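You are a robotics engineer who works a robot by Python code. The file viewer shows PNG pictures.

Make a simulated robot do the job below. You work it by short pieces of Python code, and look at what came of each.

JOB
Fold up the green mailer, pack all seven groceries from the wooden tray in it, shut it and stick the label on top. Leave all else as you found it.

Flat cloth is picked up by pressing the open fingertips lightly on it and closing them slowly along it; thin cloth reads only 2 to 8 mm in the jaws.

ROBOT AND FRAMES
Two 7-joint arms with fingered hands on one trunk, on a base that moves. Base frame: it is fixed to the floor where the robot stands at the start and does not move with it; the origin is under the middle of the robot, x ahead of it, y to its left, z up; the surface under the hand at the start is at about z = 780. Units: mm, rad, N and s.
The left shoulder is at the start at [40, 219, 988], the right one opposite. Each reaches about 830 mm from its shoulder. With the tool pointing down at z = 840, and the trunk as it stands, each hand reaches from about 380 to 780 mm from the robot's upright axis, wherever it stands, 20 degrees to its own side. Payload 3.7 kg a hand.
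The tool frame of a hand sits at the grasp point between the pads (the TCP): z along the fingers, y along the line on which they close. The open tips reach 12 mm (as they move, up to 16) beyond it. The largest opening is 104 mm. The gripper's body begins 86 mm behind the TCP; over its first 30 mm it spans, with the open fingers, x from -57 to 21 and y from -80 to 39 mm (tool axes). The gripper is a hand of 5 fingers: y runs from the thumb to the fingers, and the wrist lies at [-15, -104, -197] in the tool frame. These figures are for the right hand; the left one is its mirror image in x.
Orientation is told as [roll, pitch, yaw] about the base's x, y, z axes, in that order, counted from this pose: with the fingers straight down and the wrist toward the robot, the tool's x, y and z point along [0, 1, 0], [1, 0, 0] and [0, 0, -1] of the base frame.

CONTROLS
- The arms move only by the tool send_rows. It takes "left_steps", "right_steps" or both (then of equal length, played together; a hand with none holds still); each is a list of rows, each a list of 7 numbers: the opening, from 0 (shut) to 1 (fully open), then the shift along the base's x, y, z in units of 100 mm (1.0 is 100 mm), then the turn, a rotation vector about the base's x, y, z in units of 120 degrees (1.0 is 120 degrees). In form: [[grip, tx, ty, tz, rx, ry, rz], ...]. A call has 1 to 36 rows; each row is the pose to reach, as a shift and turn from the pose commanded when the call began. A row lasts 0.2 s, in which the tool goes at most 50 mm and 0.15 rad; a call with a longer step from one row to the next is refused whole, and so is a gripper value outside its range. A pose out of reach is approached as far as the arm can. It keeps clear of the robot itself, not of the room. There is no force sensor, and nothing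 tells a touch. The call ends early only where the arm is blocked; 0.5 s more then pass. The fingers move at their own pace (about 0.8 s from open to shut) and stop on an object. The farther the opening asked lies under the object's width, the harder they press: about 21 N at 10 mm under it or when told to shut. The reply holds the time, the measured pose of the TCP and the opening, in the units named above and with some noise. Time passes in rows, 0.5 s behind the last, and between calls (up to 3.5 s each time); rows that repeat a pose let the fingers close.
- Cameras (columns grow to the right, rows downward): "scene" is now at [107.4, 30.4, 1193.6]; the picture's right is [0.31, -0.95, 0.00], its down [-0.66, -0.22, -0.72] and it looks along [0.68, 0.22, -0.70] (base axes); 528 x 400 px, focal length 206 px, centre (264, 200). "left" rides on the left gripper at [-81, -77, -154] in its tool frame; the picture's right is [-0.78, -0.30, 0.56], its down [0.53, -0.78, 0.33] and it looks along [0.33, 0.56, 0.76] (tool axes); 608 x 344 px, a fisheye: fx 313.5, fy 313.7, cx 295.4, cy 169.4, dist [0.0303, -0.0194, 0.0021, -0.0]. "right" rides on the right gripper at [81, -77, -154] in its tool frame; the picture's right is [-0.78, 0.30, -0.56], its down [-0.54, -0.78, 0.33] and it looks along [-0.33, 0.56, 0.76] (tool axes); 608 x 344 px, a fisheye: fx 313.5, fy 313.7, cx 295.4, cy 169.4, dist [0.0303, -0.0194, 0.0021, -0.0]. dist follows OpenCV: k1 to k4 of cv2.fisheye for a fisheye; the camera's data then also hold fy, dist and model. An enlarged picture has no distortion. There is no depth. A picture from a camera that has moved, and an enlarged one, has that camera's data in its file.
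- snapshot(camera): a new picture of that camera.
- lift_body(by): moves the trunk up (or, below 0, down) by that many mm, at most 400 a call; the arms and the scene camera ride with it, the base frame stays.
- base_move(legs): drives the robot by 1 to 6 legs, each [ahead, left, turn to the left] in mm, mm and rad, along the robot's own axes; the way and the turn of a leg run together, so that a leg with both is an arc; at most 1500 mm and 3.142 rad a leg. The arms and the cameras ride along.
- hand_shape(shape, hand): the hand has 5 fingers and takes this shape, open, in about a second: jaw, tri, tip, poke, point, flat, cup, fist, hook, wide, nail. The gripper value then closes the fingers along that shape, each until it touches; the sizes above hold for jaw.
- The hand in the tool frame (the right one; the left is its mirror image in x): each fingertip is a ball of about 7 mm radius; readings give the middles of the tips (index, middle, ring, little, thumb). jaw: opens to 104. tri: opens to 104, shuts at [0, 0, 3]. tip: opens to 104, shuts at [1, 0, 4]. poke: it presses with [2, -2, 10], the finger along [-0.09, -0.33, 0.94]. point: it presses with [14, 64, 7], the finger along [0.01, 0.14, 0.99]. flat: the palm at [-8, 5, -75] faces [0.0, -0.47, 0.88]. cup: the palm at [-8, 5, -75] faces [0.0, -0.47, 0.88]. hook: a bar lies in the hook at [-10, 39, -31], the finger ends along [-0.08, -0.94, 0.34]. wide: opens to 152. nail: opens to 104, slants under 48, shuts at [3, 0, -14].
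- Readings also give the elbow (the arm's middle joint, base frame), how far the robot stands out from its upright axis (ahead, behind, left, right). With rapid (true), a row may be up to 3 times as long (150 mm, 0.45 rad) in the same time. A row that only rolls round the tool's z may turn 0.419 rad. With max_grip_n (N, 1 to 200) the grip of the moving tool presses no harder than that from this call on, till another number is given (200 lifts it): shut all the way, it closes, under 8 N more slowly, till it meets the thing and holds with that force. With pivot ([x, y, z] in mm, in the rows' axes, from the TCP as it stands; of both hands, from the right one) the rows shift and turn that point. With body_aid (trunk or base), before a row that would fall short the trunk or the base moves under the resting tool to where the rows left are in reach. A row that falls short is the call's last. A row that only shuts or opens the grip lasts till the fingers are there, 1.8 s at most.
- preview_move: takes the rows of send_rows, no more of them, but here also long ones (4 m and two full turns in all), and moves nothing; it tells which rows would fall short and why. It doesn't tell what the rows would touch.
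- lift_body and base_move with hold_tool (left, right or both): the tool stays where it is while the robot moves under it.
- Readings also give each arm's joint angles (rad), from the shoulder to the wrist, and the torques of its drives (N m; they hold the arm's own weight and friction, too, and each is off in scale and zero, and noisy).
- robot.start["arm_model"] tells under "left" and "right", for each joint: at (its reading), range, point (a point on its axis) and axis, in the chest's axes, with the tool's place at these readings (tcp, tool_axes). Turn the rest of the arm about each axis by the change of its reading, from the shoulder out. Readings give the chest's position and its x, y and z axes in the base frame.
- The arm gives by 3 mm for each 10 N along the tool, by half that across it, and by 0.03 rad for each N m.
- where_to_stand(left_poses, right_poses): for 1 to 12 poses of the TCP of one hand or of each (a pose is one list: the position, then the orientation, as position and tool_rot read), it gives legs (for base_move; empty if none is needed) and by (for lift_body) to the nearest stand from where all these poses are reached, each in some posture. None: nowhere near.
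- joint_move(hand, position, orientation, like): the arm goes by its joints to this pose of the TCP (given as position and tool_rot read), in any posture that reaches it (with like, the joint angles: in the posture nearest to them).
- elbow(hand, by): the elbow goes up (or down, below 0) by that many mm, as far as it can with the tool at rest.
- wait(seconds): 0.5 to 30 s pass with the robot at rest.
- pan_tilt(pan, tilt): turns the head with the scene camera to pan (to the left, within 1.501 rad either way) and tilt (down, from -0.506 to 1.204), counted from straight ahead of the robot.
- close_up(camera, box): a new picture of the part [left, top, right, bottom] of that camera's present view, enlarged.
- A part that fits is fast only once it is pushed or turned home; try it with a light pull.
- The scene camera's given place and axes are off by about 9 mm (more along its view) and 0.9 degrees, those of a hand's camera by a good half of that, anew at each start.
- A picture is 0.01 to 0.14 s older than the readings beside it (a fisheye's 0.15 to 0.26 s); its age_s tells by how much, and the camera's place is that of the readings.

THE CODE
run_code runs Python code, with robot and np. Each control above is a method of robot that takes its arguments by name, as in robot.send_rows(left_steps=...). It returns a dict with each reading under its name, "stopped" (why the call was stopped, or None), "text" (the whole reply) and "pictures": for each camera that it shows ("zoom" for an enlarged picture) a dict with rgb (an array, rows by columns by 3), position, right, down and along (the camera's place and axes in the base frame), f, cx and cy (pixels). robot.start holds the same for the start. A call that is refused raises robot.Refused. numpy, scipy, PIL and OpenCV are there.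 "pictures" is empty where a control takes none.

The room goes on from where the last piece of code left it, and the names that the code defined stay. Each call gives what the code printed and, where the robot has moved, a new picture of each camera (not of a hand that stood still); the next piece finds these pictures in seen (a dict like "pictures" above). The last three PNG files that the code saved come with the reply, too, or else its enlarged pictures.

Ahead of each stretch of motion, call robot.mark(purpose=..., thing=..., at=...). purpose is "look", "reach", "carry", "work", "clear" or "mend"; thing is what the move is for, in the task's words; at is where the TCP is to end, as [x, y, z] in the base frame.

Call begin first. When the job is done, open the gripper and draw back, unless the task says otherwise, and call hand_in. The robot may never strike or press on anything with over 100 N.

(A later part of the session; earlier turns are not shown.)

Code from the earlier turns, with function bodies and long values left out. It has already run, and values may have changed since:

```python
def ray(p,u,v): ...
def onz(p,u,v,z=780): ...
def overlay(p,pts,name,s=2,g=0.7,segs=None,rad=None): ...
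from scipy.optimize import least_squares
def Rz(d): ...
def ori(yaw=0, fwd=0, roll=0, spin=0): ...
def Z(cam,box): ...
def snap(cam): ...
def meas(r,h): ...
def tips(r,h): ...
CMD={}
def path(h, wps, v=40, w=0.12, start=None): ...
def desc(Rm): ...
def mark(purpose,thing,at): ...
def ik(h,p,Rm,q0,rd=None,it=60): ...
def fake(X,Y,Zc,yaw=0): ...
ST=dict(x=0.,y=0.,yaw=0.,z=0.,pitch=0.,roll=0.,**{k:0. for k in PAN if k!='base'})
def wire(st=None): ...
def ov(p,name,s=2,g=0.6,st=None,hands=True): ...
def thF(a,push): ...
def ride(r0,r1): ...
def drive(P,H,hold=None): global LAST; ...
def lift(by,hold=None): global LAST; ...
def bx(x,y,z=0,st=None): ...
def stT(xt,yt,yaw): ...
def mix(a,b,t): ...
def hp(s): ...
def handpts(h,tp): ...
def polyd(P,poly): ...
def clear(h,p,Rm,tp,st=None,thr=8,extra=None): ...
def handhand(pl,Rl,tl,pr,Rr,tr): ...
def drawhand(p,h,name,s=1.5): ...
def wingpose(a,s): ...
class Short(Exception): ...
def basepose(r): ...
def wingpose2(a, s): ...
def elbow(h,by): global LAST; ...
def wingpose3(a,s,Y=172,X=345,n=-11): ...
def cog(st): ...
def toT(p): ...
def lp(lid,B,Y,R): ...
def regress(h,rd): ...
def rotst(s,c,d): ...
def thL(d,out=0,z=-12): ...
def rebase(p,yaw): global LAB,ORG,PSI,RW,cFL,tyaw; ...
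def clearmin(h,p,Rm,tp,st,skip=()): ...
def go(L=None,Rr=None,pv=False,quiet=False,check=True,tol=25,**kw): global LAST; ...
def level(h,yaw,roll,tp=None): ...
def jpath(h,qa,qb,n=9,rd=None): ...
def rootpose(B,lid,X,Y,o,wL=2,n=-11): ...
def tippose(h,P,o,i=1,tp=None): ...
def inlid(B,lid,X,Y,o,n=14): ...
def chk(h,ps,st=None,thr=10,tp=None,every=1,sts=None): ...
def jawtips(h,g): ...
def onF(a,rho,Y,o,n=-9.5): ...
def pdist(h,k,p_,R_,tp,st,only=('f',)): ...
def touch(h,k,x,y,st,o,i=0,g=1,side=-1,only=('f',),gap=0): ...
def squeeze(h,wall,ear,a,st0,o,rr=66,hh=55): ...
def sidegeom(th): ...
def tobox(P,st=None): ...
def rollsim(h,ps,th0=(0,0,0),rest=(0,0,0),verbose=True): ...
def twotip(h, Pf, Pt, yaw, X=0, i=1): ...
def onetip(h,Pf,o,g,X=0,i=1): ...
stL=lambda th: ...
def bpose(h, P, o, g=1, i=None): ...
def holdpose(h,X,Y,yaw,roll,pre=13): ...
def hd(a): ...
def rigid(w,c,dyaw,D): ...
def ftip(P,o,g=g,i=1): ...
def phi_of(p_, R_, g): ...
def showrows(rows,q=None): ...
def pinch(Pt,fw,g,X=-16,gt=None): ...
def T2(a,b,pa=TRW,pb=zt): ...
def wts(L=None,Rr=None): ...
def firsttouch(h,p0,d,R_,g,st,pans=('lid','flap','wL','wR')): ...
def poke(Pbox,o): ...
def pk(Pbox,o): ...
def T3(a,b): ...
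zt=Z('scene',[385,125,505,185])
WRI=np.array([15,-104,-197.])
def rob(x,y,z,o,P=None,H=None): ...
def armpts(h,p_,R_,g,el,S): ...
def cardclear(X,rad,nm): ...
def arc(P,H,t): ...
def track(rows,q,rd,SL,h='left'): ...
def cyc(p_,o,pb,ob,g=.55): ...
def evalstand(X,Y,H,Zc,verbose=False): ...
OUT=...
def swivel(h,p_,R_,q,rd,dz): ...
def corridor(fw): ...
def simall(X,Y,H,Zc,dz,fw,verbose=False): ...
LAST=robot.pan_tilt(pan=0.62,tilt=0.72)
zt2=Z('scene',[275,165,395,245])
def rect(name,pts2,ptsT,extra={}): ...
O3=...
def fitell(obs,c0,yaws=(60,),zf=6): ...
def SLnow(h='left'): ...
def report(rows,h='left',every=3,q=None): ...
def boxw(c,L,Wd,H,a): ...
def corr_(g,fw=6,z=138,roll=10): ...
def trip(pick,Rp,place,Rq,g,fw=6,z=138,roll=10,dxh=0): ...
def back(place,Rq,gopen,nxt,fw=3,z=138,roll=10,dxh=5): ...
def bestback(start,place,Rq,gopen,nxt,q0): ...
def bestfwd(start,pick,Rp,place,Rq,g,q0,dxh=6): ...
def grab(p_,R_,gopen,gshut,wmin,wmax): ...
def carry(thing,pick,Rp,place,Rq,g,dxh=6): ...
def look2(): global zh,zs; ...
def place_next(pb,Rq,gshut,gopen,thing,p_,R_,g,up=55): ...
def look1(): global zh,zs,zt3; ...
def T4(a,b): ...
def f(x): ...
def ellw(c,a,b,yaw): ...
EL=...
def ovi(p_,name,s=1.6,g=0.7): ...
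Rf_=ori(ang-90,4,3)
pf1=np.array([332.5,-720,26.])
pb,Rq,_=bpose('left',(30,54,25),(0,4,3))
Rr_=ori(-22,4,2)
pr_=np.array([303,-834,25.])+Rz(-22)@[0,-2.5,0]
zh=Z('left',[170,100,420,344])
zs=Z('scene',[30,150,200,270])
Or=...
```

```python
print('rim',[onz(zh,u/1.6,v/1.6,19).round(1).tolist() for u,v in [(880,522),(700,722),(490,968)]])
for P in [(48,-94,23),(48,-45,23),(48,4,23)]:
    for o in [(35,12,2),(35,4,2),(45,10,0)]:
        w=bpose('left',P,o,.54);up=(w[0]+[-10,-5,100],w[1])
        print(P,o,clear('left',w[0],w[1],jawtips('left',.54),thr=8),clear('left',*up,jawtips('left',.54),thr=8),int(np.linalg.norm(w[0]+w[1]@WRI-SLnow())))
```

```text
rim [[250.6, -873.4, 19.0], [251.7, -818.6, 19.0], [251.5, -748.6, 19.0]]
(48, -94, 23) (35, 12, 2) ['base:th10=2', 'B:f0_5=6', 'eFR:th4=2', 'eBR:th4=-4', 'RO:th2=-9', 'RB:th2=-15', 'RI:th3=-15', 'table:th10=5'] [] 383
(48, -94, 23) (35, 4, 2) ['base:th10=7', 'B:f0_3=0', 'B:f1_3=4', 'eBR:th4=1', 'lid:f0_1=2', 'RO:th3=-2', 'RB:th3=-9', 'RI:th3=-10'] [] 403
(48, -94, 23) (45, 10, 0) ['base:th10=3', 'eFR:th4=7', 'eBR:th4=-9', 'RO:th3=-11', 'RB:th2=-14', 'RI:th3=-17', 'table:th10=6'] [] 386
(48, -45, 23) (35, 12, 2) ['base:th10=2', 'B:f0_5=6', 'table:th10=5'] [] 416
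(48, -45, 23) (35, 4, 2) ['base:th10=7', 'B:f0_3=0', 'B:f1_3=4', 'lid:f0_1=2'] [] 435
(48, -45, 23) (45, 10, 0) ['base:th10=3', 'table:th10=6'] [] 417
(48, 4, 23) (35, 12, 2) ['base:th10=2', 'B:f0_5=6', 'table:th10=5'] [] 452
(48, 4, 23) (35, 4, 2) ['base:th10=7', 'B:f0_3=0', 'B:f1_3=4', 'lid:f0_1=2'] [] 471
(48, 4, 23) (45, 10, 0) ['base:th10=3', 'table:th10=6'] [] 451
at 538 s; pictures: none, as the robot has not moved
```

```python
for P in [(44,-92,23),(46,-90,23)]:
    for o in [(25,6,-12),(20,8,-8),(15,8,-4),(30,6,-18),(-30,8,-6)]:
        w=bpose('left',P,o,.54);up=(w[0]+[-10,0,100],w[1])
        print(P,o,clear('left',w[0],w[1],jawtips('left',.54),thr=7),clear('left',*up,jawtips('left',.54),thr=8),int(np.linalg.norm(w[0]+w[1]@WRI-SLnow())))
```

```text
(44, -92, 23) (25, 6, -12) ['base:th10=6'] [] 420
(44, -92, 23) (20, 8, -8) ['base:th10=5', 'B:f0_5=7', 'B:f1_4=6'] [] 418
(44, -92, 23) (15, 8, -4) ['base:th10=5', 'B:f0_4=5', 'B:f1_4=2'] [] 419
(44, -92, 23) (30, 6, -18) ['base:th10=6'] [] 420
(44, -92, 23) (-30, 8, -6) ['base:th10=5', 'B:f1_4=-4', 'B:f2_4=-6', 'B:f3_8=-4', 'lid:f1_2=2', 'lid:f2_1=-3', 'lid:f3_0=-4', 'lid:palm=0'] ['lid:f1_3=4', 'lid:f2_3=2', 'lid:f3_0=2', 'lid:palm=6'] 520
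(46, -90, 23) (25, 6, -12) ['base:th10=6', 'B:f0_5=6', 'B:f1_4=6'] [] 423
(46, -90, 23) (20, 8, -8) ['base:th10=5', 'B:f0_5=5', 'B:f1_4=4'] [] 420
(46, -90, 23) (15, 8, -4) ['base:th10=5', 'B:f0_4=3', 'B:f1_4=0', 'lid:f1_2=6'] [] 422
(46, -90, 23) (30, 6, -18) ['base:th10=6'] [] 423
(46, -90, 23) (-30, 8, -6) ['base:th10=5', 'B:f1_4=-6', 'B:f2_4=-8', 'B:f3_8=-6', 'B:palm=6', 'lid:f1_1=-0', 'lid:f2_1=-5', 'lid:f3_0=-6', 'lid:palm=-2'] ['lid:f1_3=2', 'lid:f2_3=-0', 'lid:f3_0=0', 'lid:palm=4'] 522
at 538 s; pictures: none, as the robot has not moved
```

```python
def grab2(p_,R_,gopen,gtouch,wmin,wmax,N=9):
    rL=path('left',[(p_+[0,0,14],R_,gopen,2),(p_,R_,gopen,2),(p_,R_,gtouch,3),(p_+[0,0,5],R_,gtouch-0.14,4),(p_+[0,0,12],R_,0.1,3)])
    S=SLnow();q=LAST['left_joint angles'];cc=(999,'')
    for w in rL: q,e,el=ik('left',w[0],w[1],q);cc=min(cc,cardclear(*armpts('left',w[0],w[1],w[2],el,S)))
    print(cc,round(e,3))
    if cc[0]<20: raise Short('card')
    go(L=rL,max_grip_n=N);print(tips(LAST,'left').round(1).tolist())
    global zh;zh=Z('left',[160,130,370,340]);overlay(zh,tips(LAST,'left'),'h.png',s=1.4,g=0.5,rad=7)
Rr_=ori(-19,3,-5);pr1=np.array([302.3,-835,26.])+Rz(-19)@[0,-2.5,0]+[-1.5,-0.5,0]
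grab2(pr1,Rr_,0.57,0.39,30,48)
```

```text
(47, 'fore') 0.0
t 542.7 stopped None
 left p [ 299.6 -836.6   36.8] err [-0.3  1.2 -1.2] yfr [-18.8   3.   -5.2] w 35.5 jaw q [1.09, 0.25, -1.08, 1.34, 0.54, -1.26, 0.92] elb [  80. -505.  175.]
[[322.2, -851.4, 34.3], [328.9, -835.7, 33.2], [328.9, -817.8, 34.9], [334.6, -802.6, 46.2], [277.2, -829.0, 31.8]]
at 543 s; pictures: scene, left, h.png
```

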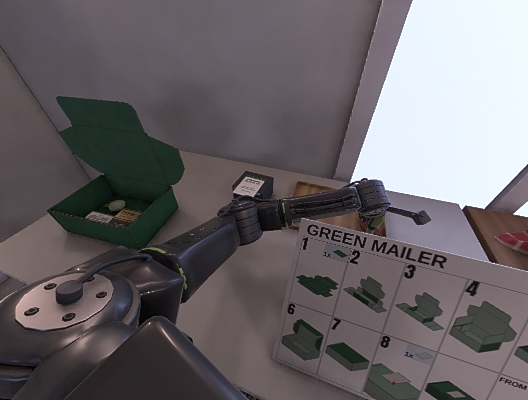

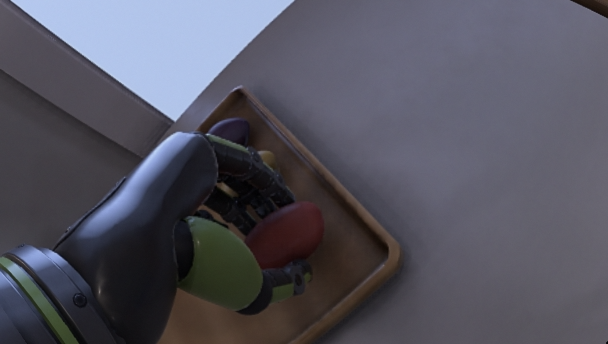

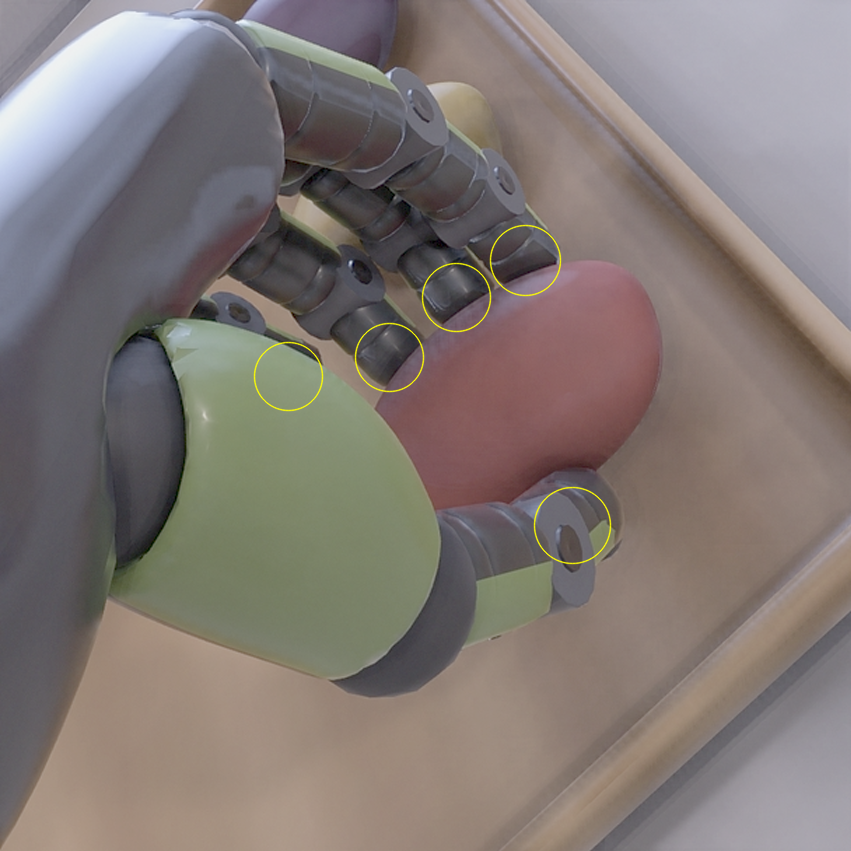

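```python
def corr_(g,fw=6,z=138,roll=0): return [(np.array([290,-495,z-8.]),ori(-26,fw*0.5+3,roll),g),(np.array([148,-285,z]),ori(-22,fw,roll),g)]
def trip(pick,Rp,place,Rq,g,fw=6,z=138,roll=0,dxh=0):
    v1,v2=corr_(g,fw,z,roll)
    return [(pick+[-2,2,20],Rp,g),(pick+[-10,25,65],Rp,g),v1,v2,(np.array([place[0]+dxh,place[1]-5,z-5]),Rq,g),(place+[0,0,45],Rq,g),(place,Rq,g,3)]
def back(place,Rq,gopen,nxt,fw=3,z=138,roll=0,dxh=-12):
    v1,v2=corr_(nxt[2],fw,z,roll)
    return [(place+[0,0,40],Rq,gopen),(np.array([place[0]+dxh,place[1]-5,z-12]),Rq,gopen),v2,v1,nxt]
def carry(thing,pick,Rp,place,Rq,g,dxh=6):
    res=bestfwd(CMD['left'],pick,Rp,place,Rq,g,LAST['left_joint angles'],dxh);print(*res[:2],sep='\n')
    rF=path('left',trip(pick,Rp,place,Rq,g,*res[0][2:4],dxh=dxh)[:-1],v=42,w=.13)
    cl=min(clearmin('left',w[0],w[1],jawtips('left',0.38),ST) for w in rF[5:]);S=SLnow();q=LAST['left_joint angles'];cc=(999,'')
    for w in rF: q,e,el=ik('left',w[0],w[1],q);cc=min(cc,cardclear(*armpts('left',w[0],w[1],w[2],el,S)))
    print('clear',cl,cc)
    if cl[0]<-1 or cc[0]<20 or res[0][0]: raise Short('clearance')
    mark('carry',thing,place);go(L=rF)
pb,Rq,_=bpose('left',(47,-97,24.5),(28,6,-11))
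carry('red potato',pr1+[0,0,12],Rr_,pb,Rq,0.1,dxh=-14);look2()
```

```text
(np.False_, np.float64(0.12), 3, 138, [-0.4, 2.2, -1.0, 1.8, 2.3, 0.4, 0.6], [-59.0, -256.0, 468.0])
(np.False_, np.float64(0.14), 8, 138, [-0.3, 2.2, -1.0, 1.8, 2.3, 0.4, 0.4], [-81.0, -241.0, 464.0])
clear (np.float64(10.953922074209558), 'RI:th7') (48, 'fore')
t 549.4 stopped None
 left p [ 161.2 -140.6   66.6] err [-2.9  1.4 -2.9] yfr [ 32.5   6.  -11.2] w 35.8 jaw q [0.76, 2.06, -1.38, 1.83, 0.95, -0.34, 1.39] elb [-211. -182.  408.]
at 549 s; pictures: scene, left, h.png, s.png
```

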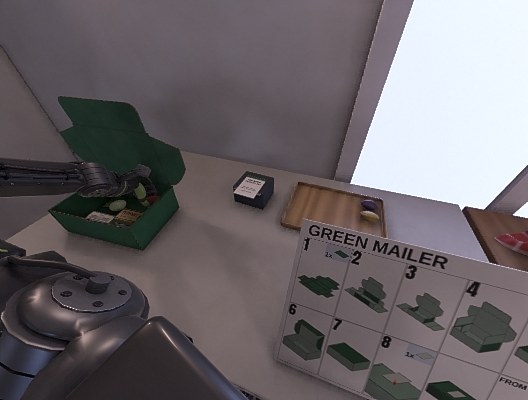

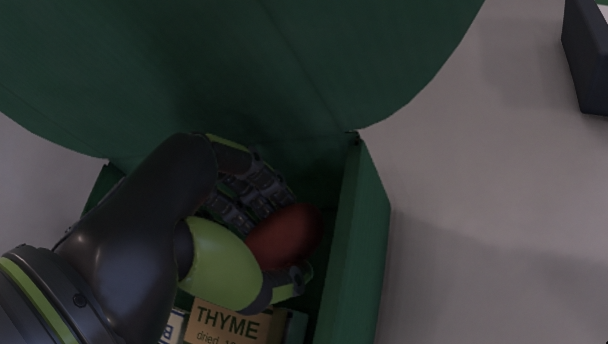

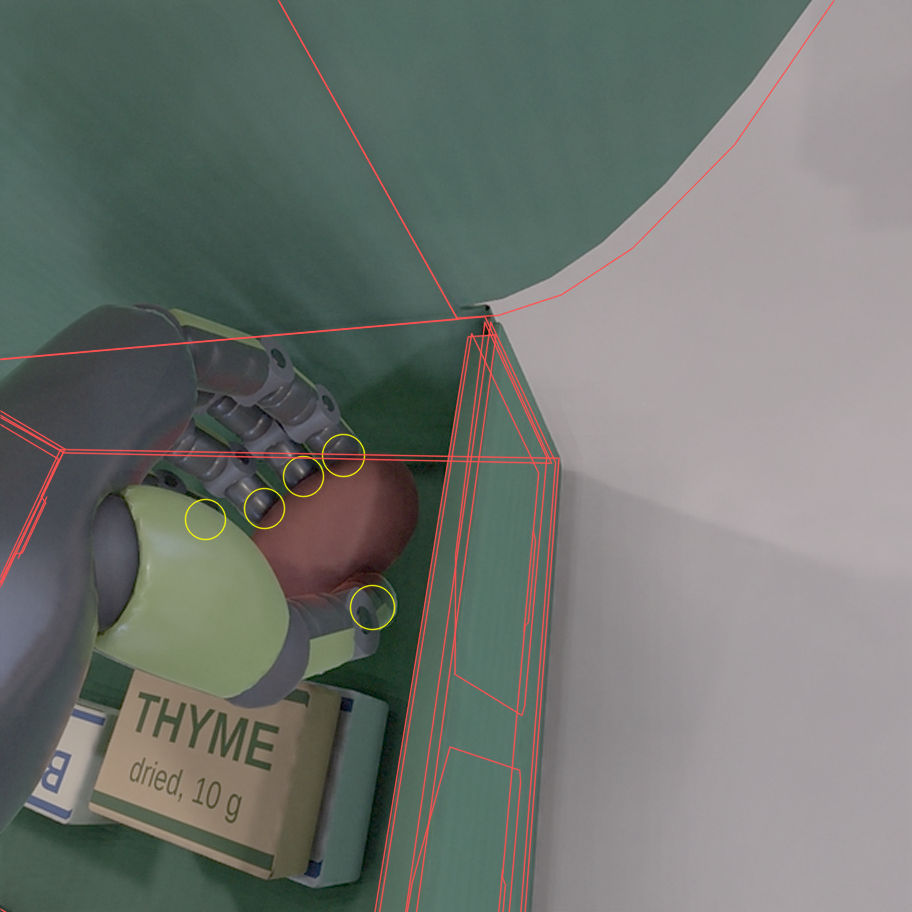

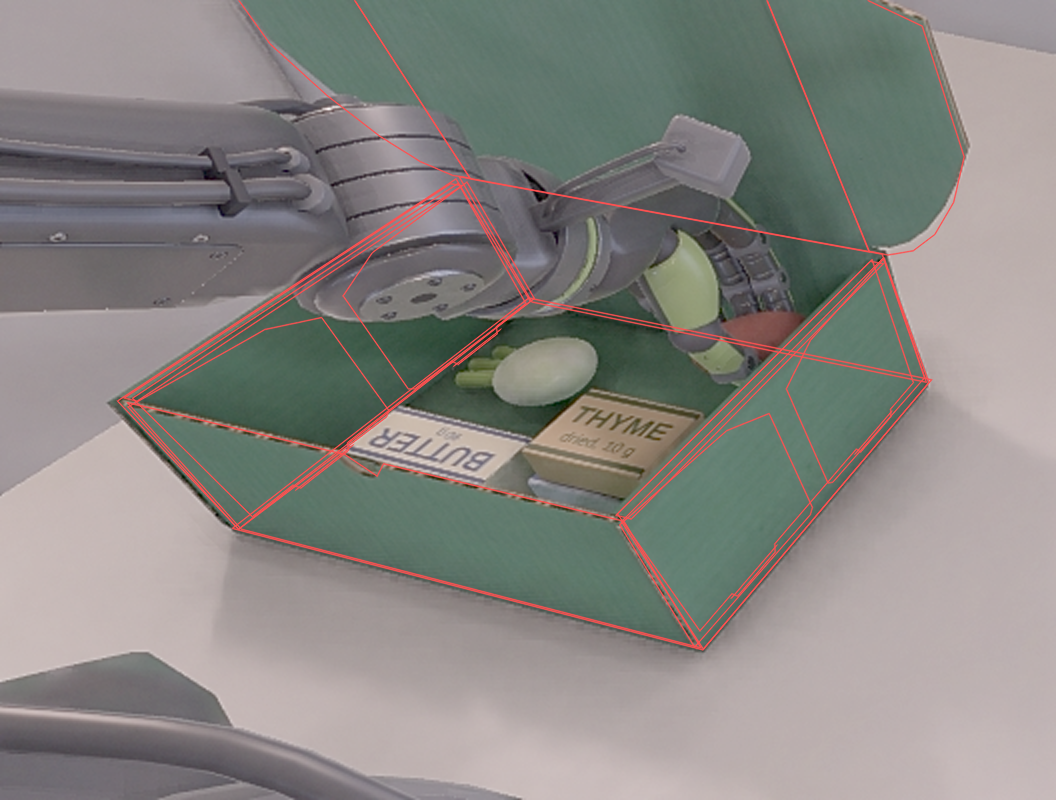

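```python
Ry_=ori(-13,7,-4);py_=np.array([372,-834.5,25.5])+Rz(-13)@[0,-2.5,0]
pb=pb+[1.5,0,0]
place_next(pb,Rq,0.1,0.5,'yellow potato',py_,Ry_,0.55)
del EL['red'];zh=Z('left',[170,100,420,344]);ovi(zh,'h.png');zs=Z('scene',[30,150,200,270]);ov(zs,'s.png',g=0.5,hands=False)
```

```text
(np.False_, np.float64(0.23), 14, 165, [1.2, 0.2, -1.0, 1.1, 0.5, -1.2, 0.9], [86.0, -531.0, 203.0])
(np.False_, np.float64(0.24), 3, 165, [1.1, 0.1, -0.9, 1.1, 0.4, -1.3, 0.8], [80.0, -539.0, 190.0])
(np.False_, np.float64(0.24), 8, 165, [1.2, 0.2, -0.9, 1.1, 0.4, -1.3, 0.9], [82.0, -536.0, 195.0])
card (44, 'upper') final e 0.0 [ 1.1  0.1 -1.   1.   0.4 -1.1  0.9] [  77. -547.  188.]
released at [ 165.  -139.9   22.1] 51.3
t 557.7 stopped None
 left p [ 360.2 -827.7   78.9] err [ 0.8  1.3 -1.6] yfr [-13.1   7.2  -4. ] w 56.4 jaw q [1.2, 0.2, -1.07, 1.15, 0.51, -1.23, 0.92] elb [  94. -523.  209.]
at 558 s; pictures: scene, left, h.png, s.png
```

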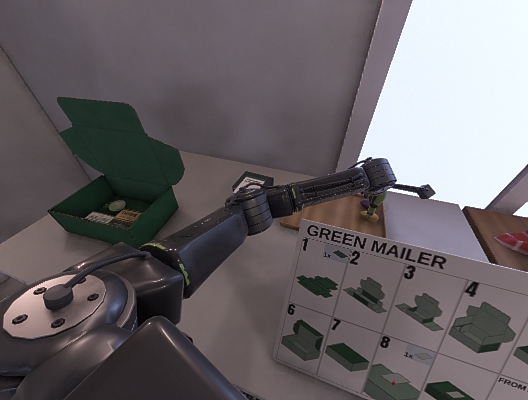

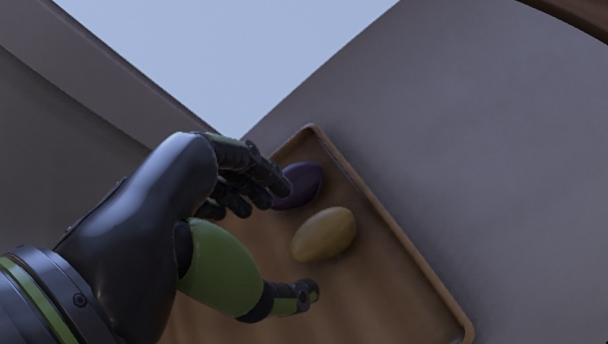

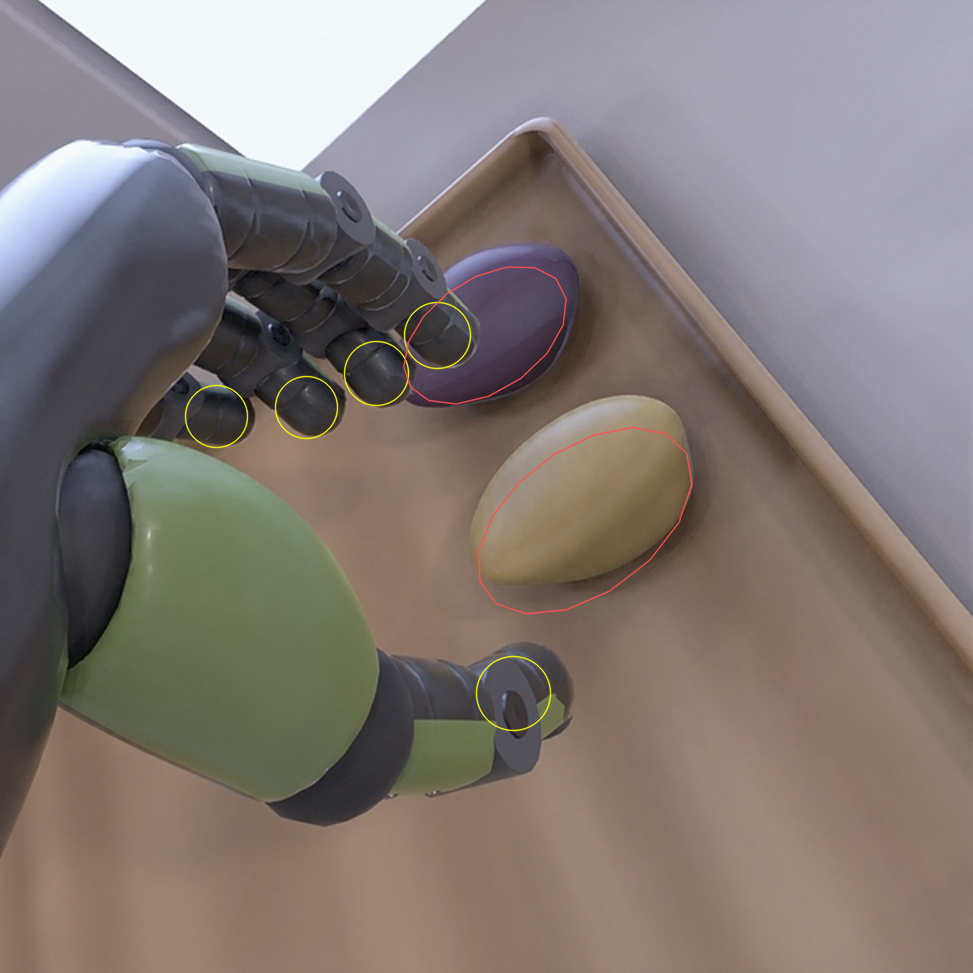

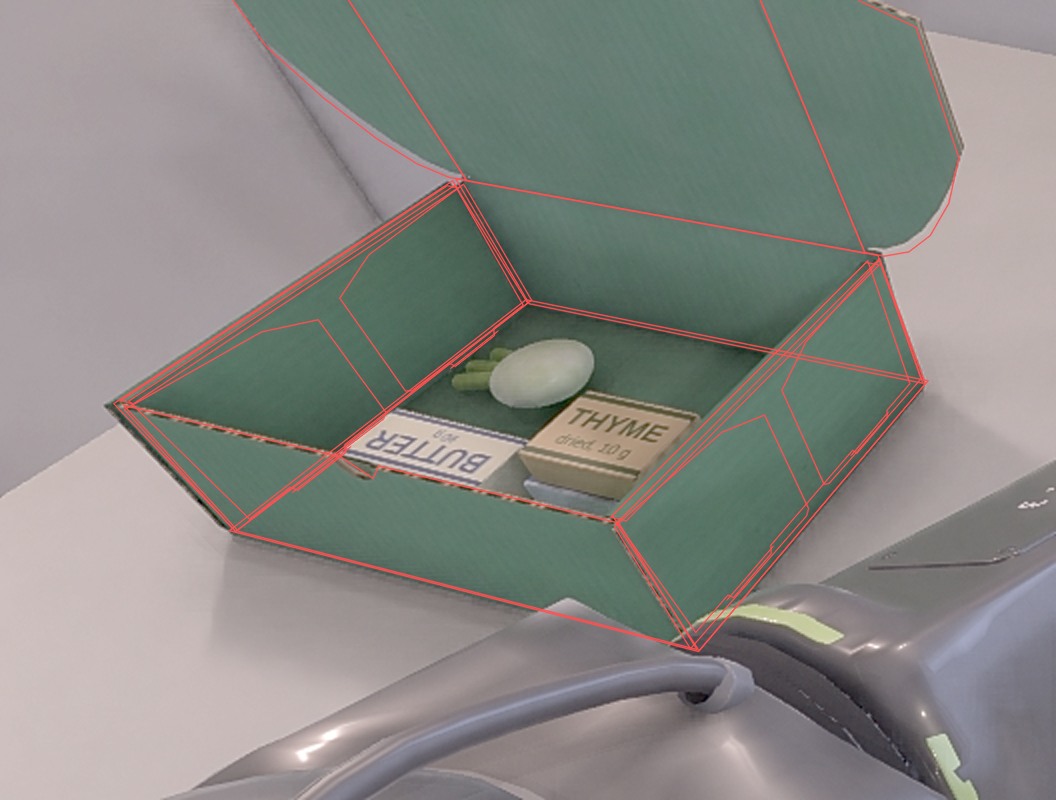

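```python
Oy=[(470,540),(480,495),(520,440),(580,405),(635,395),(675,412),(691,455),(688,500),(655,548),(600,577),(540,584),(490,580)]
Op=[(445,275),(480,252),(530,244),(565,252),(579,285),(574,325),(545,372),(495,398),(440,407),(408,400)]
def fit2(obs,c0,c=15,zf=5,yaw=75):
    rays=[ray(p_,u/s,v/s) for p_,s,pts in obs for u,v in pts]
    def f(x):
        C=np.array([x[0],x[1],zf+x[5]]);M=np.diag([1/x[2],1/x[3],1/x[5]])@Rz(x[4]).T;o=[]
        for o_,d in rays:
            O=M@(o_-C);D=M@d;D/=np.linalg.norm(D);o.append((np.linalg.norm(np.cross(O,D))-1)*18)
        return np.r_[o,(x[5]-c)*0.7]
    s=least_squares(f,[*c0,29,20,yaw,c]);return round(s.cost,1),s.x.round(1)
print(fit2([(zh,1.6,Oy)],(375,-834)),fit2([(zh,1.6,Op)],(440,-836)),fit2([(zh,1.6,Op),(zt2,2,O3['pur'])],(440,-836)))
```

```text
(np.float64(2.0), array([ 379.1, -836.2,   30.7,   20.5,   79.9,   15. ])) (np.float64(1.1), array([ 440.2, -837.7,   30.8,   21.7,   78.6,   15. ])) (np.float64(6.4), array([ 440.2, -838.1,   29.6,   21.8,   75.9,   15.1]))
at 558 s; pictures: none, as the robot has not moved
```

```python
Ry_=ori(-11.5,6,-4);py1=np.array([375.5,-836,26.])+Rz(-11.5)@[0,-3,0]
go(L=path('left',[(py1+[0,0,32],Ry_,0.5)]),quiet=True)
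grab2(py1,Ry_,0.5,0.38,30,48)
```

```text
(38, 'upper') 0.0
t 562.4 stopped None
 left p [ 377.2 -839.    37.9] err [ 2.3 -0.1 -0.1] yfr [-11.4   6.1  -4. ] w 35.0 jaw q [1.18, 0.11, -1.07, 0.95, 0.47, -1.12, 0.91] elb [  87. -551.  200.]
[[402.0, -850.0, 36.9], [405.8, -834.3, 37.2], [404.2, -815.6, 38.5], [407.7, -801.5, 49.0], [356.6, -834.8, 34.6]]
at 562 s; pictures: scene, left, h.png
```

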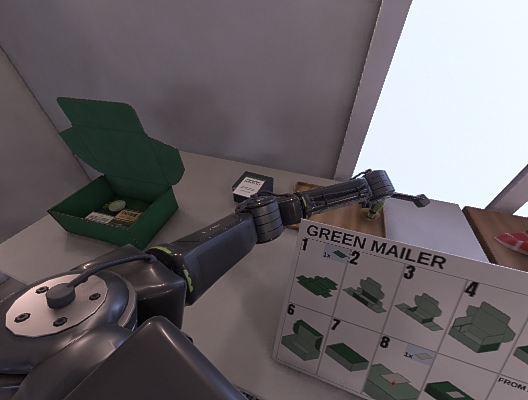

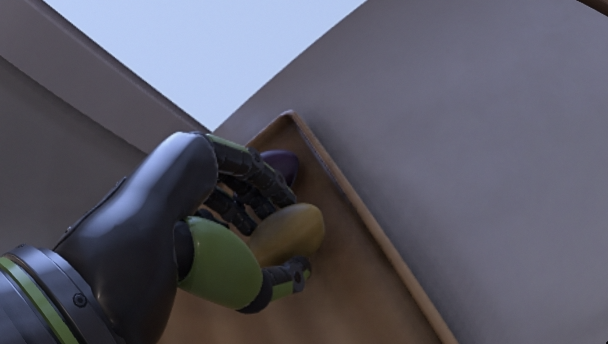

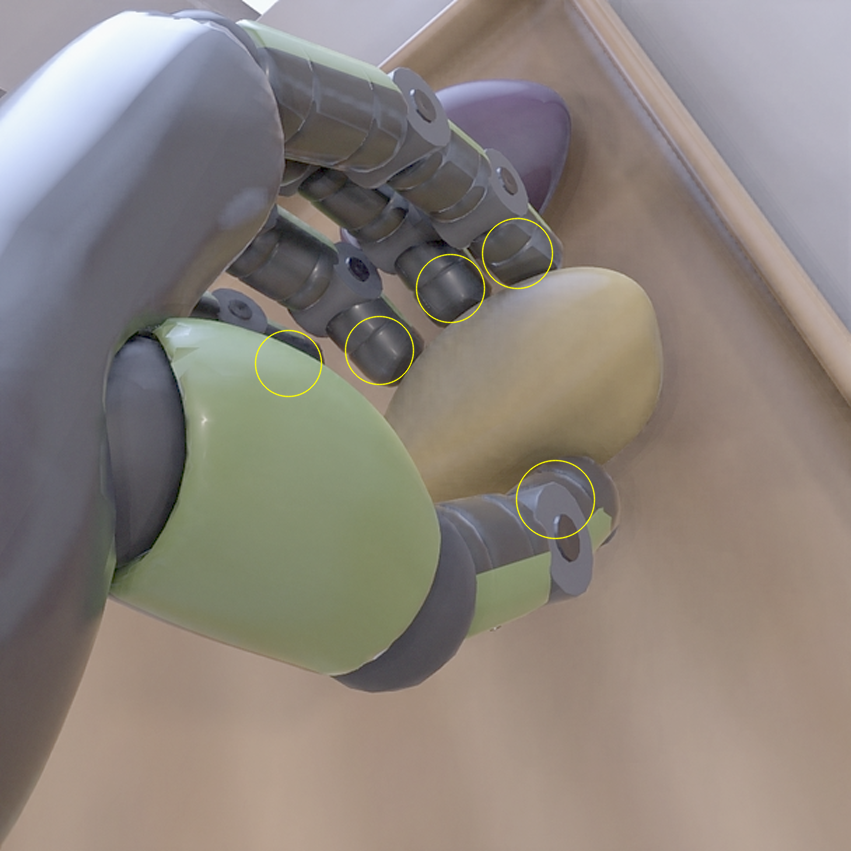

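```python
pb,Rq,_=bpose('left',(51,-45,25.5),(35,8,-4))
carry('yellow potato',py1+[0,0,12],Ry_,pb,Rq,0.1,dxh=-14);look2()
```

```text
(np.False_, np.float64(0.12), -2, 155, [0.8, 1.9, -1.5, 1.7, 0.7, -0.4, 1.6], [-185.0, -180.0, 384.0])
(np.False_, np.float64(0.14), -2, 138, [0.8, 1.9, -1.5, 1.7, 0.7, -0.4, 1.6], [-185.0, -180.0, 384.0])
clear (np.float64(5.745082464790112), 'wR:f3_0') (42, 'upper')
t 568.7 stopped None
 left p [164.1 -87.7  68.7] err [-0.1  2.1 -1.8] yfr [39.2  7.9 -4. ] w 33.3 jaw q [0.81, 2.02, -1.38, 1.74, 0.93, -0.52, 1.36] elb [-206. -178.  398.]
at 569 s; pictures: scene, left, h.png, s.png
```

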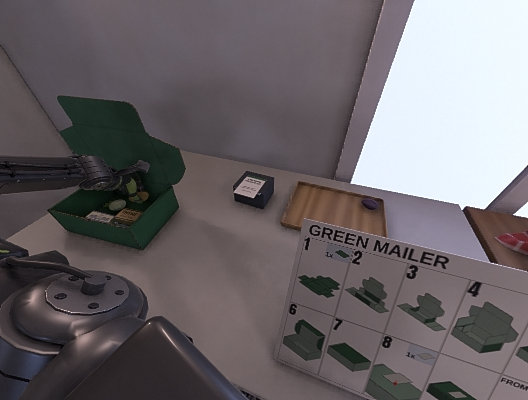

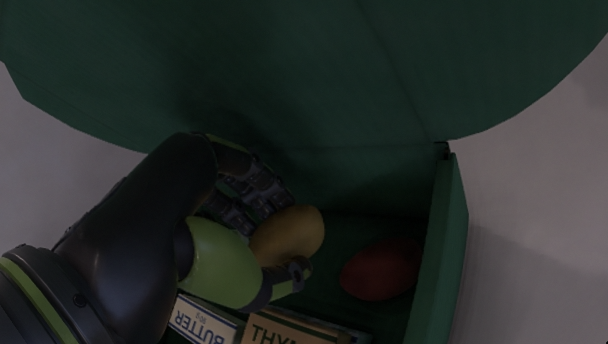

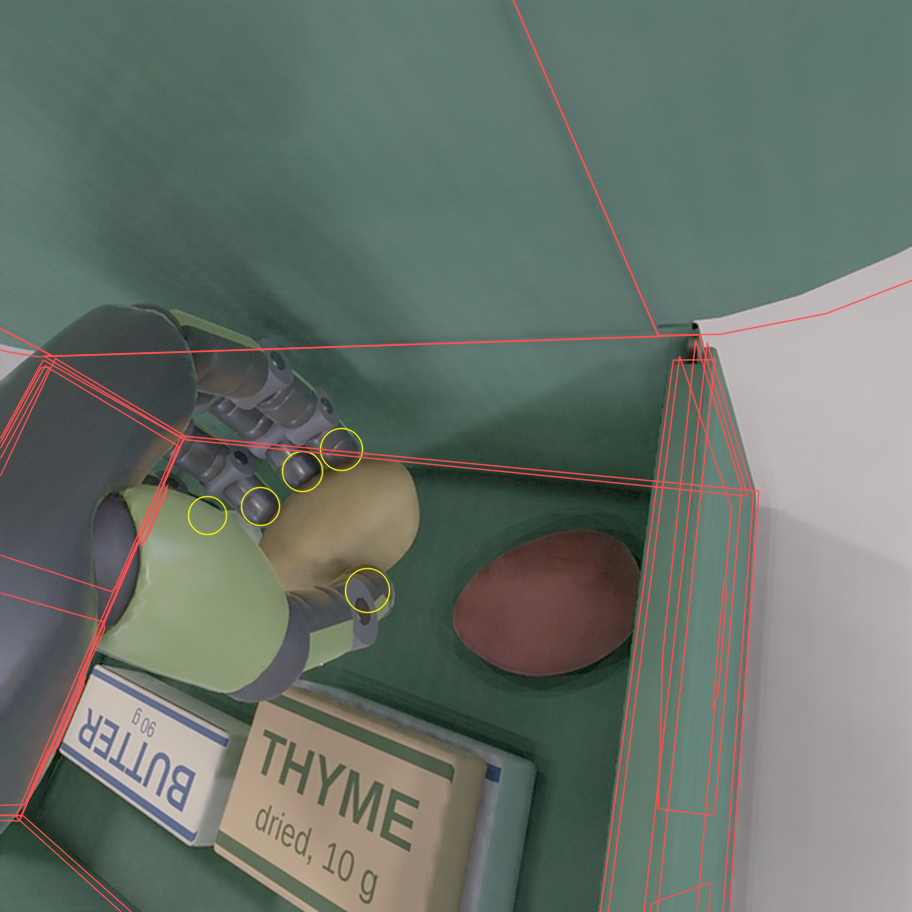

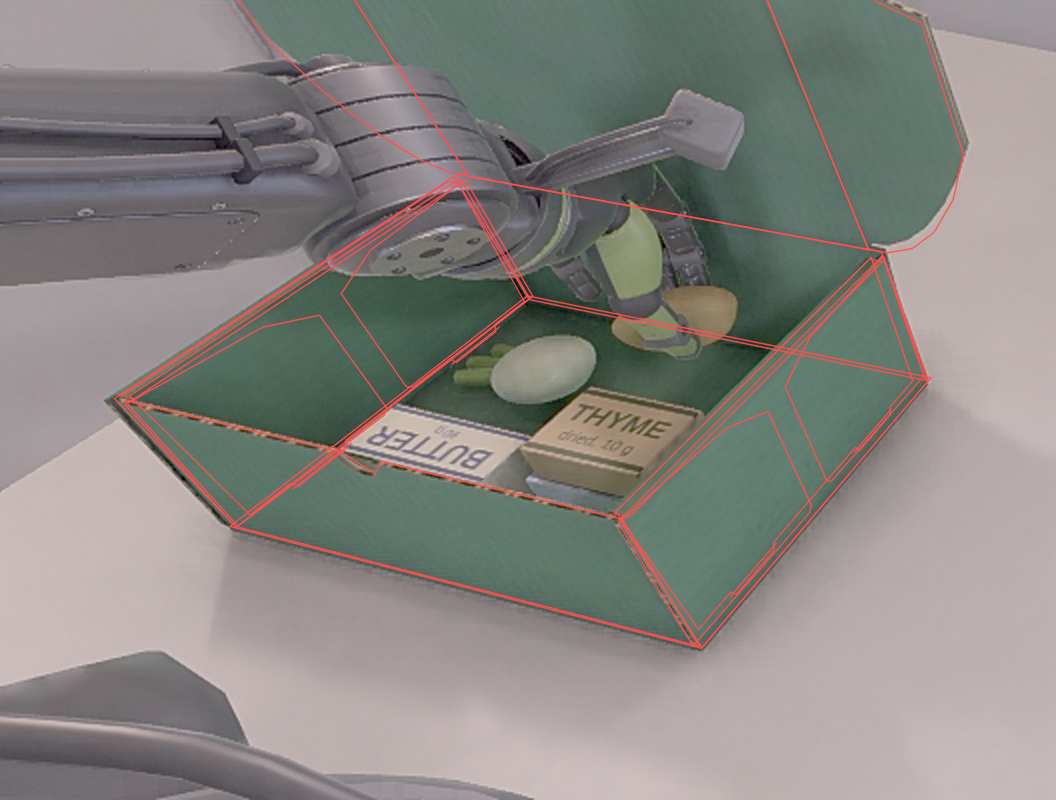

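```python
print('red',[tobox(onz(zh,u/1.5,v/1.5,18)).round().tolist() for u,v in [(552,603),(455,617),(637,575)]])
pb,Rq,_=bpose('left',(49,-41,25.5),(27,8,-4))
print(clear('left',pb,Rq,jawtips('left',.48),thr=8))
Rp_=ori(-22,17,0);pp_=np.array([440,-837.5,25.5])+Rz(-22)@[-1,-2.5,0]
print(np.linalg.norm(pp_+Rp_@WRI-SLnow()),(jawtips('left',.42)@Rp_.T+pp_).round())
place_next(pb,Rq,0.1,0.48,'purple potato',pp_,Rp_,0.55,up=45)
del EL['yel'];zh=Z('left',[170,100,420,344]);ovi(zh,'h.png');zs=Z('scene',[30,150,200,270]);ov(zs,'s.png',g=0.5,hands=False)
```

```text
red [[49.0, -93.0, 18.0], [38.0, -61.0, 18.0], [63.0, -116.0, 18.0]]
['base:th10=7', 'B:f0_4=5', 'B:f1_4=5', 'lid:f0_2=7']
594.8698942066578 [[ 462. -855.   30.]
 [ 469. -840.   30.]
 [ 474. -825.   34.]
 [ 476. -809.   49.]
 [ 413. -829.   14.]]
(np.False_, np.float64(0.23), 8, 165, [1.2, 0.1, -0.9, 0.9, 0.4, -0.9, 0.6], [80.0, -551.0, 197.0])
(np.False_, np.float64(0.24), 3, 165, [1.2, 0.1, -0.9, 0.9, 0.4, -0.9, 0.6], [78.0, -554.0, 193.0])
(np.False_, np.float64(0.24), 14, 165, [1.2, 0.1, -1.0, 0.9, 0.4, -0.9, 0.6], [83.0, -548.0, 203.0])
card (16, 'upper') final e 0.0 [ 1.2  0.  -0.9  0.6  0.4 -0.7  0.6] [  72. -579.  197.]
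Traceback (most recent call last):
  File "code258", line 6, in <module>
    place_next(pb,Rq,0.1,0.48,'purple potato',pp_,Rp_,0.55,up=45)
    ~~~~~~~~~~^^^^^^^^^^^^^^^^^^^^^^^^^^^^^^^^^^^^^^^^^^^^^^^^^^^
  File "code235", line 10, in place_next
    if cc[0]<25 or e>0.01: raise Short('card/reach')
                           ^^^^^^^^^^^^^^^^^^^^^^^^^
Short: card/reach
at 569 s; pictures: none, as the robot has not moved
```

```python
q0=np.array([1.2,0.5,-0.95,1.1,0.9,-1.1,0.2])
for X,Y,H in [(-309,-684,-16),(-300,-675,-24),(-300,-660,-28),(-290,-660,-24),(-300,-645,-32),(-285,-650,-22)]:
    rd=fake(X,Y,308,H);S=np.array([X,Y,308])+Rz(H)@[39.3,220.9,0];out=[]
    for o in [(-22,8,-6),(-26,12,-8)]:
        R_=ori(*o);q=q0
        for w in path('left',[(pp_+[-12,8,45],R_,.5),(pp_,R_,.5)],start=[np.array([330,-560,130.]),ori(-26,6,0),.5]): q,e,el=ik('left',w[0],w[1],q,rd)
        out.append((int(np.linalg.norm(pp_+R_@WRI-S)),round(e,3),el.round().tolist(),cardclear(*armpts('left',pp_,R_,.5,el,S))))
    print((X,Y,H),S.round(),'chestX',round(X+98*np.cos(np.radians(H))-138*np.sin(np.radians(H))),out)
```

```text
(-309, -684, -16) [-210. -482.  308.] chestX -177 [(615, np.float64(0.013), [70.0, -620.0, 249.0], (-28, 'upper')), (607, np.float64(0.0), [77.0, -591.0, 226.0], (3, 'upper'))]
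(-300, -675, -24) [-174. -489.  308.] chestX -154 [(581, np.float64(0.0), [116.0, -558.0, 201.0], (42, 'upper')), (573, np.float64(0.0), [114.0, -539.0, 188.0], (56, 'upper'))]
(-300, -660, -28) [-162. -483.  308.] chestX -149 [(573, np.float64(0.0), [127.0, -546.0, 195.0], (53, 'upper')), (564, np.float64(0.0), [126.0, -528.0, 184.0], (66, 'upper'))]
(-290, -660, -24) [-164. -474.  308.] chestX -144 [(579, np.float64(0.0), [124.0, -550.0, 200.0], (52, 'upper')), (571, np.float64(0.0), [123.0, -531.0, 187.0], (67, 'upper'))]
(-300, -645, -32) [-150. -478.  308.] chestX -144 [(565, np.float64(0.0), [138.0, -537.0, 191.0], (63, 'upper')), (556, np.float64(0.0), [137.0, -518.0, 180.0], (76, 'upper'))]
(-285, -650, -22) [-166. -460.  308.] chestX -142 [(588, np.float64(0.0), [120.0, -554.0, 206.0], (50, 'upper')), (579, np.float64(0.0), [120.0, -533.0, 192.0], (68, 'upper'))]
at 569 s; pictures: none, as the robot has not moved
```

```python
look2();print(pb,desc(Rq),pp_,tobox(pb))
```

```text
[161.9 -86.   25.5] [31.3  8.  -4. ] [ 438.1 -839.4   25.5] [ 49.  -41.   25.5]
at 569 s; pictures: h.png, s.png
```

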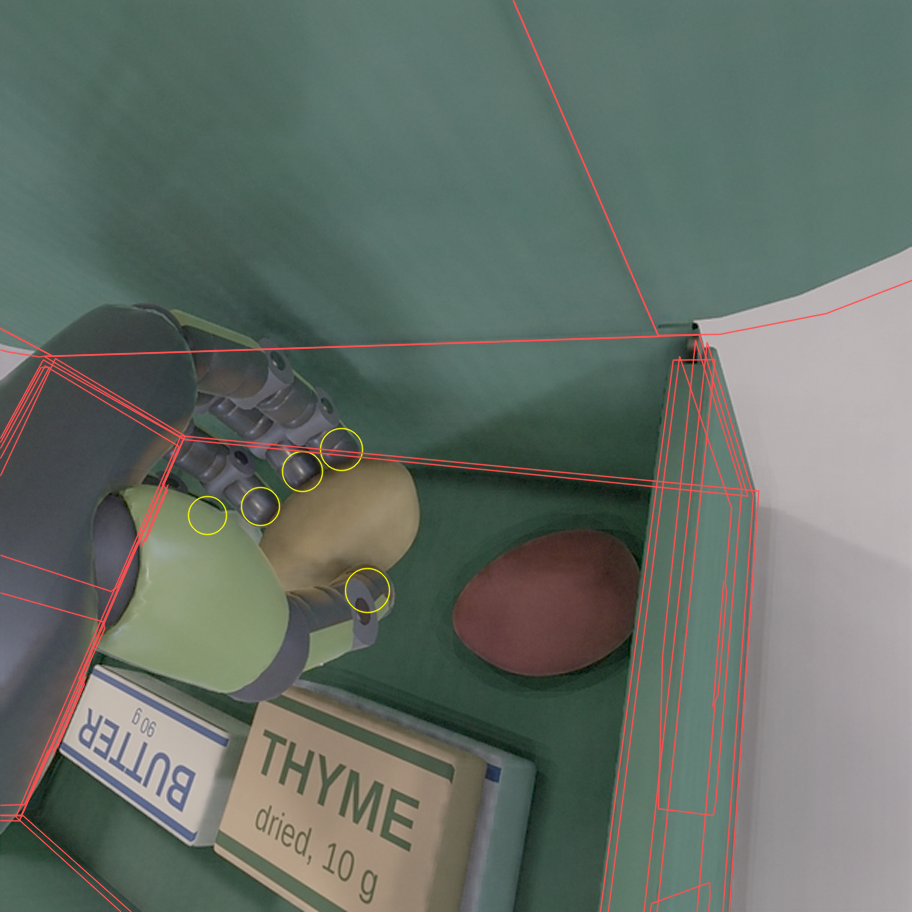

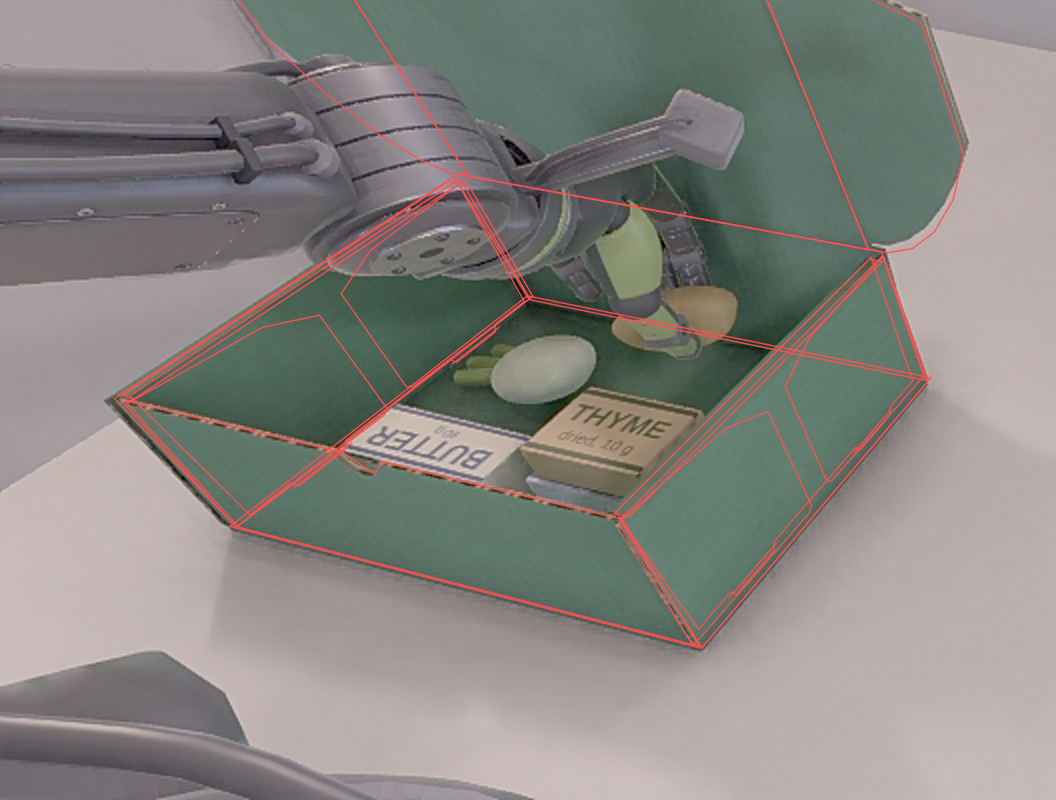

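```python
for nm,z,L_ in [('red',22,[(453,612),(490,553),(585,530),(640,570),(632,630),(540,676),(480,660)]),('yel',66,[(262,545),(320,470),(390,460),(420,510),(395,560),(300,588)])]:
    print(nm,[tobox(onz(zh,u/1.5,v/1.5,z)).round().tolist() for u,v in L_])
print('fen',[tobox(onz(zs,u/2,v/2,22)).round().tolist() for u,v in [(597,355),(560,335),(492,375),(535,404),(585,380),(455,378)]])
print(tobox(tips(LAST,'left')).round(1), tobox(meas(LAST,'left')[0]),LAST['left_grip_width']);print(EL)
```

```text
red [[39.0, -62.0, 22.0], [60.0, -70.0, 22.0], [73.0, -100.0, 22.0], [64.0, -118.0, 22.0], [46.0, -118.0, 22.0], [27.0, -94.0, 22.0], [27.0, -75.0, 22.0]]
yel [[40.0, -11.0, 66.0], [68.0, -25.0, 66.0], [74.0, -52.0, 66.0], [60.0, -67.0, 66.0], [44.0, -63.0, 66.0], [30.0, -33.0, 66.0]]
fen [[48.0, 36.0, 22.0], [57.0, 70.0, 22.0], [18.0, 80.0, 22.0], [5.0, 39.0, 22.0], [28.0, 27.0, 22.0], [10.0, 99.0, 22.0]]
[[ 75.4 -33.2  68.4]
 [ 66.4 -18.7  67.3]
 [ 51.7  -7.6  69.8]
 [ 43.3   3.8  80.2]
 [ 34.3 -55.   63.1]] [ 51.  -42.8  68.7] 33.3
{'yel': ((373, -833, 21), 30, 19, 82), 'pur': ((438, -836, 21), 27, 20, 68)}
at 569 s; pictures: none, as the robot has not moved
```

```python
pb,Rq,_=bpose('left',(50,-37,25.5),(27,8,-4))
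rD=path('left',[(pb+[0,0,8],Rq,0.1,2),(pb,Rq,0.1,2),(pb,Rq,0.48,3)]);q=LAST['left_joint angles']
for w in rD: q=ik('left',w[0],w[1],q)[0]
hov=(np.array([365,-640,120.]),ori(-14,8,-5),0.55)
res=bestback(rD[-1],pb,Rq,0.48,hov,q);print(*res[:3],sep='\n')
rB=path('left',back(pb,Rq,0.48,hov,*res[0][2:4]),start=rD[-1],v=42,w=.13)
S=SLnow();cc=(999,'')
for w in rB: q,e,el=ik('left',w[0],w[1],q);cc=min(cc,cardclear(*armpts('left',w[0],w[1],w[2],el,S)))
print(cc,e,np.round(q,2),el,len(rB))
p0,h0=basepose(LAST);print(p0,h0)
for P,H in [((-300,-665),-27),((-305,-675),-27),((-309,-684),-27)]:
    Rr_=Rz(H-h0);hp=np.array([*P,0])+Rr_@(hov[0]-p0);rd=fake(*P,308,H);S2=np.array([*P,0])+Rr_@(S-p0);el2=np.array([*P,0])+Rr_@(el-p0)
    print(P,H,hp,cardclear(*armpts('left',hp,Rr_@hov[1],0.55,el2,S2)))
    qq=q;c2=(999,'')
    for w in path('left',[(pp_+[-10,8,55],ori(-20,9,-6),0.55),(pp_,ori(-20,9,-6),0.55)],start=[hp,Rr_@hov[1],0.55]):
        qq,e2,el3=ik('left',w[0],w[1],qq,rd);c2=min(c2,cardclear(*armpts('left',w[0],w[1],w[2],el3,S2)))
    print('  ',c2,round(e2,3),np.round(qq,2),np.linalg.norm(pp_+ori(-20,9,-6)@WRI-S2))
```

```text
(np.False_, np.float64(0.21), 8, 165, [1.0, 0.6, -0.8, 1.5, 0.7, -1.3, 0.7], [63.0, -376.0, 189.0])
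(np.False_, np.float64(0.21), 14, 165, [1.1, 0.7, -0.8, 1.5, 0.7, -1.3, 0.7], [65.0, -369.0, 200.0])
(np.False_, np.float64(0.23), 0, 145, [1.0, 0.6, -0.7, 1.5, 0.7, -1.3, 0.6], [62.0, -383.0, 180.0])
(127, 'cam') 8.336869474617738e-05 [ 1.   0.7 -0.8  1.6  0.7 -1.3  0.7] [  63.4 -376.3  188.9] 23
[-307.9 -682.9    0. ] -16.13885943996757
(-300, -665) -27 [ 368.9 -749.6  120. ] (120, 'fore')
   (48, 'upper') 0.0 [ 1.1  0.3 -0.8  0.9  0.5 -0.9  0.7] 571.6758869332541
(-305, -675) -27 [ 363.9 -759.6  120. ] (111, 'fore')
   (42, 'upper') 0.0 [ 1.1  0.3 -0.8  0.9  0.5 -0.9  0.6] 571.2286535587949
(-309, -684) -27 [ 359.9 -768.6  120. ] (104, 'fore')
   (37, 'upper') 0.0 [ 1.1  0.3 -0.8  0.9  0.5 -0.9  0.6] 570.5767415426052
at 569 s; pictures: none, as the robot has not moved
```

```python
mark('carry','yellow potato',pb);go(L=rD,quiet=True);print('released at',meas(LAST,'left')[0],LAST['left_grip_width'])
mark('reach','purple potato',pp_);go(L=rB)
zs=Z('scene',[30,150,200,270]);ov(zs,'s.png',g=0.5,hands=False)
```

```text
released at [161.  -79.7  24.5] 49.0
t 576.4 stopped None
 left p [ 364.7 -638.3  120.7] err [-0.3  1.7  0.7] yfr [-14.    8.2  -5.2] w 55.8 jaw q [1.07, 0.69, -0.83, 1.56, 0.72, -1.28, 0.7] elb [  67. -366.  199.]
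at 576 s; pictures: scene, left, s.png
```

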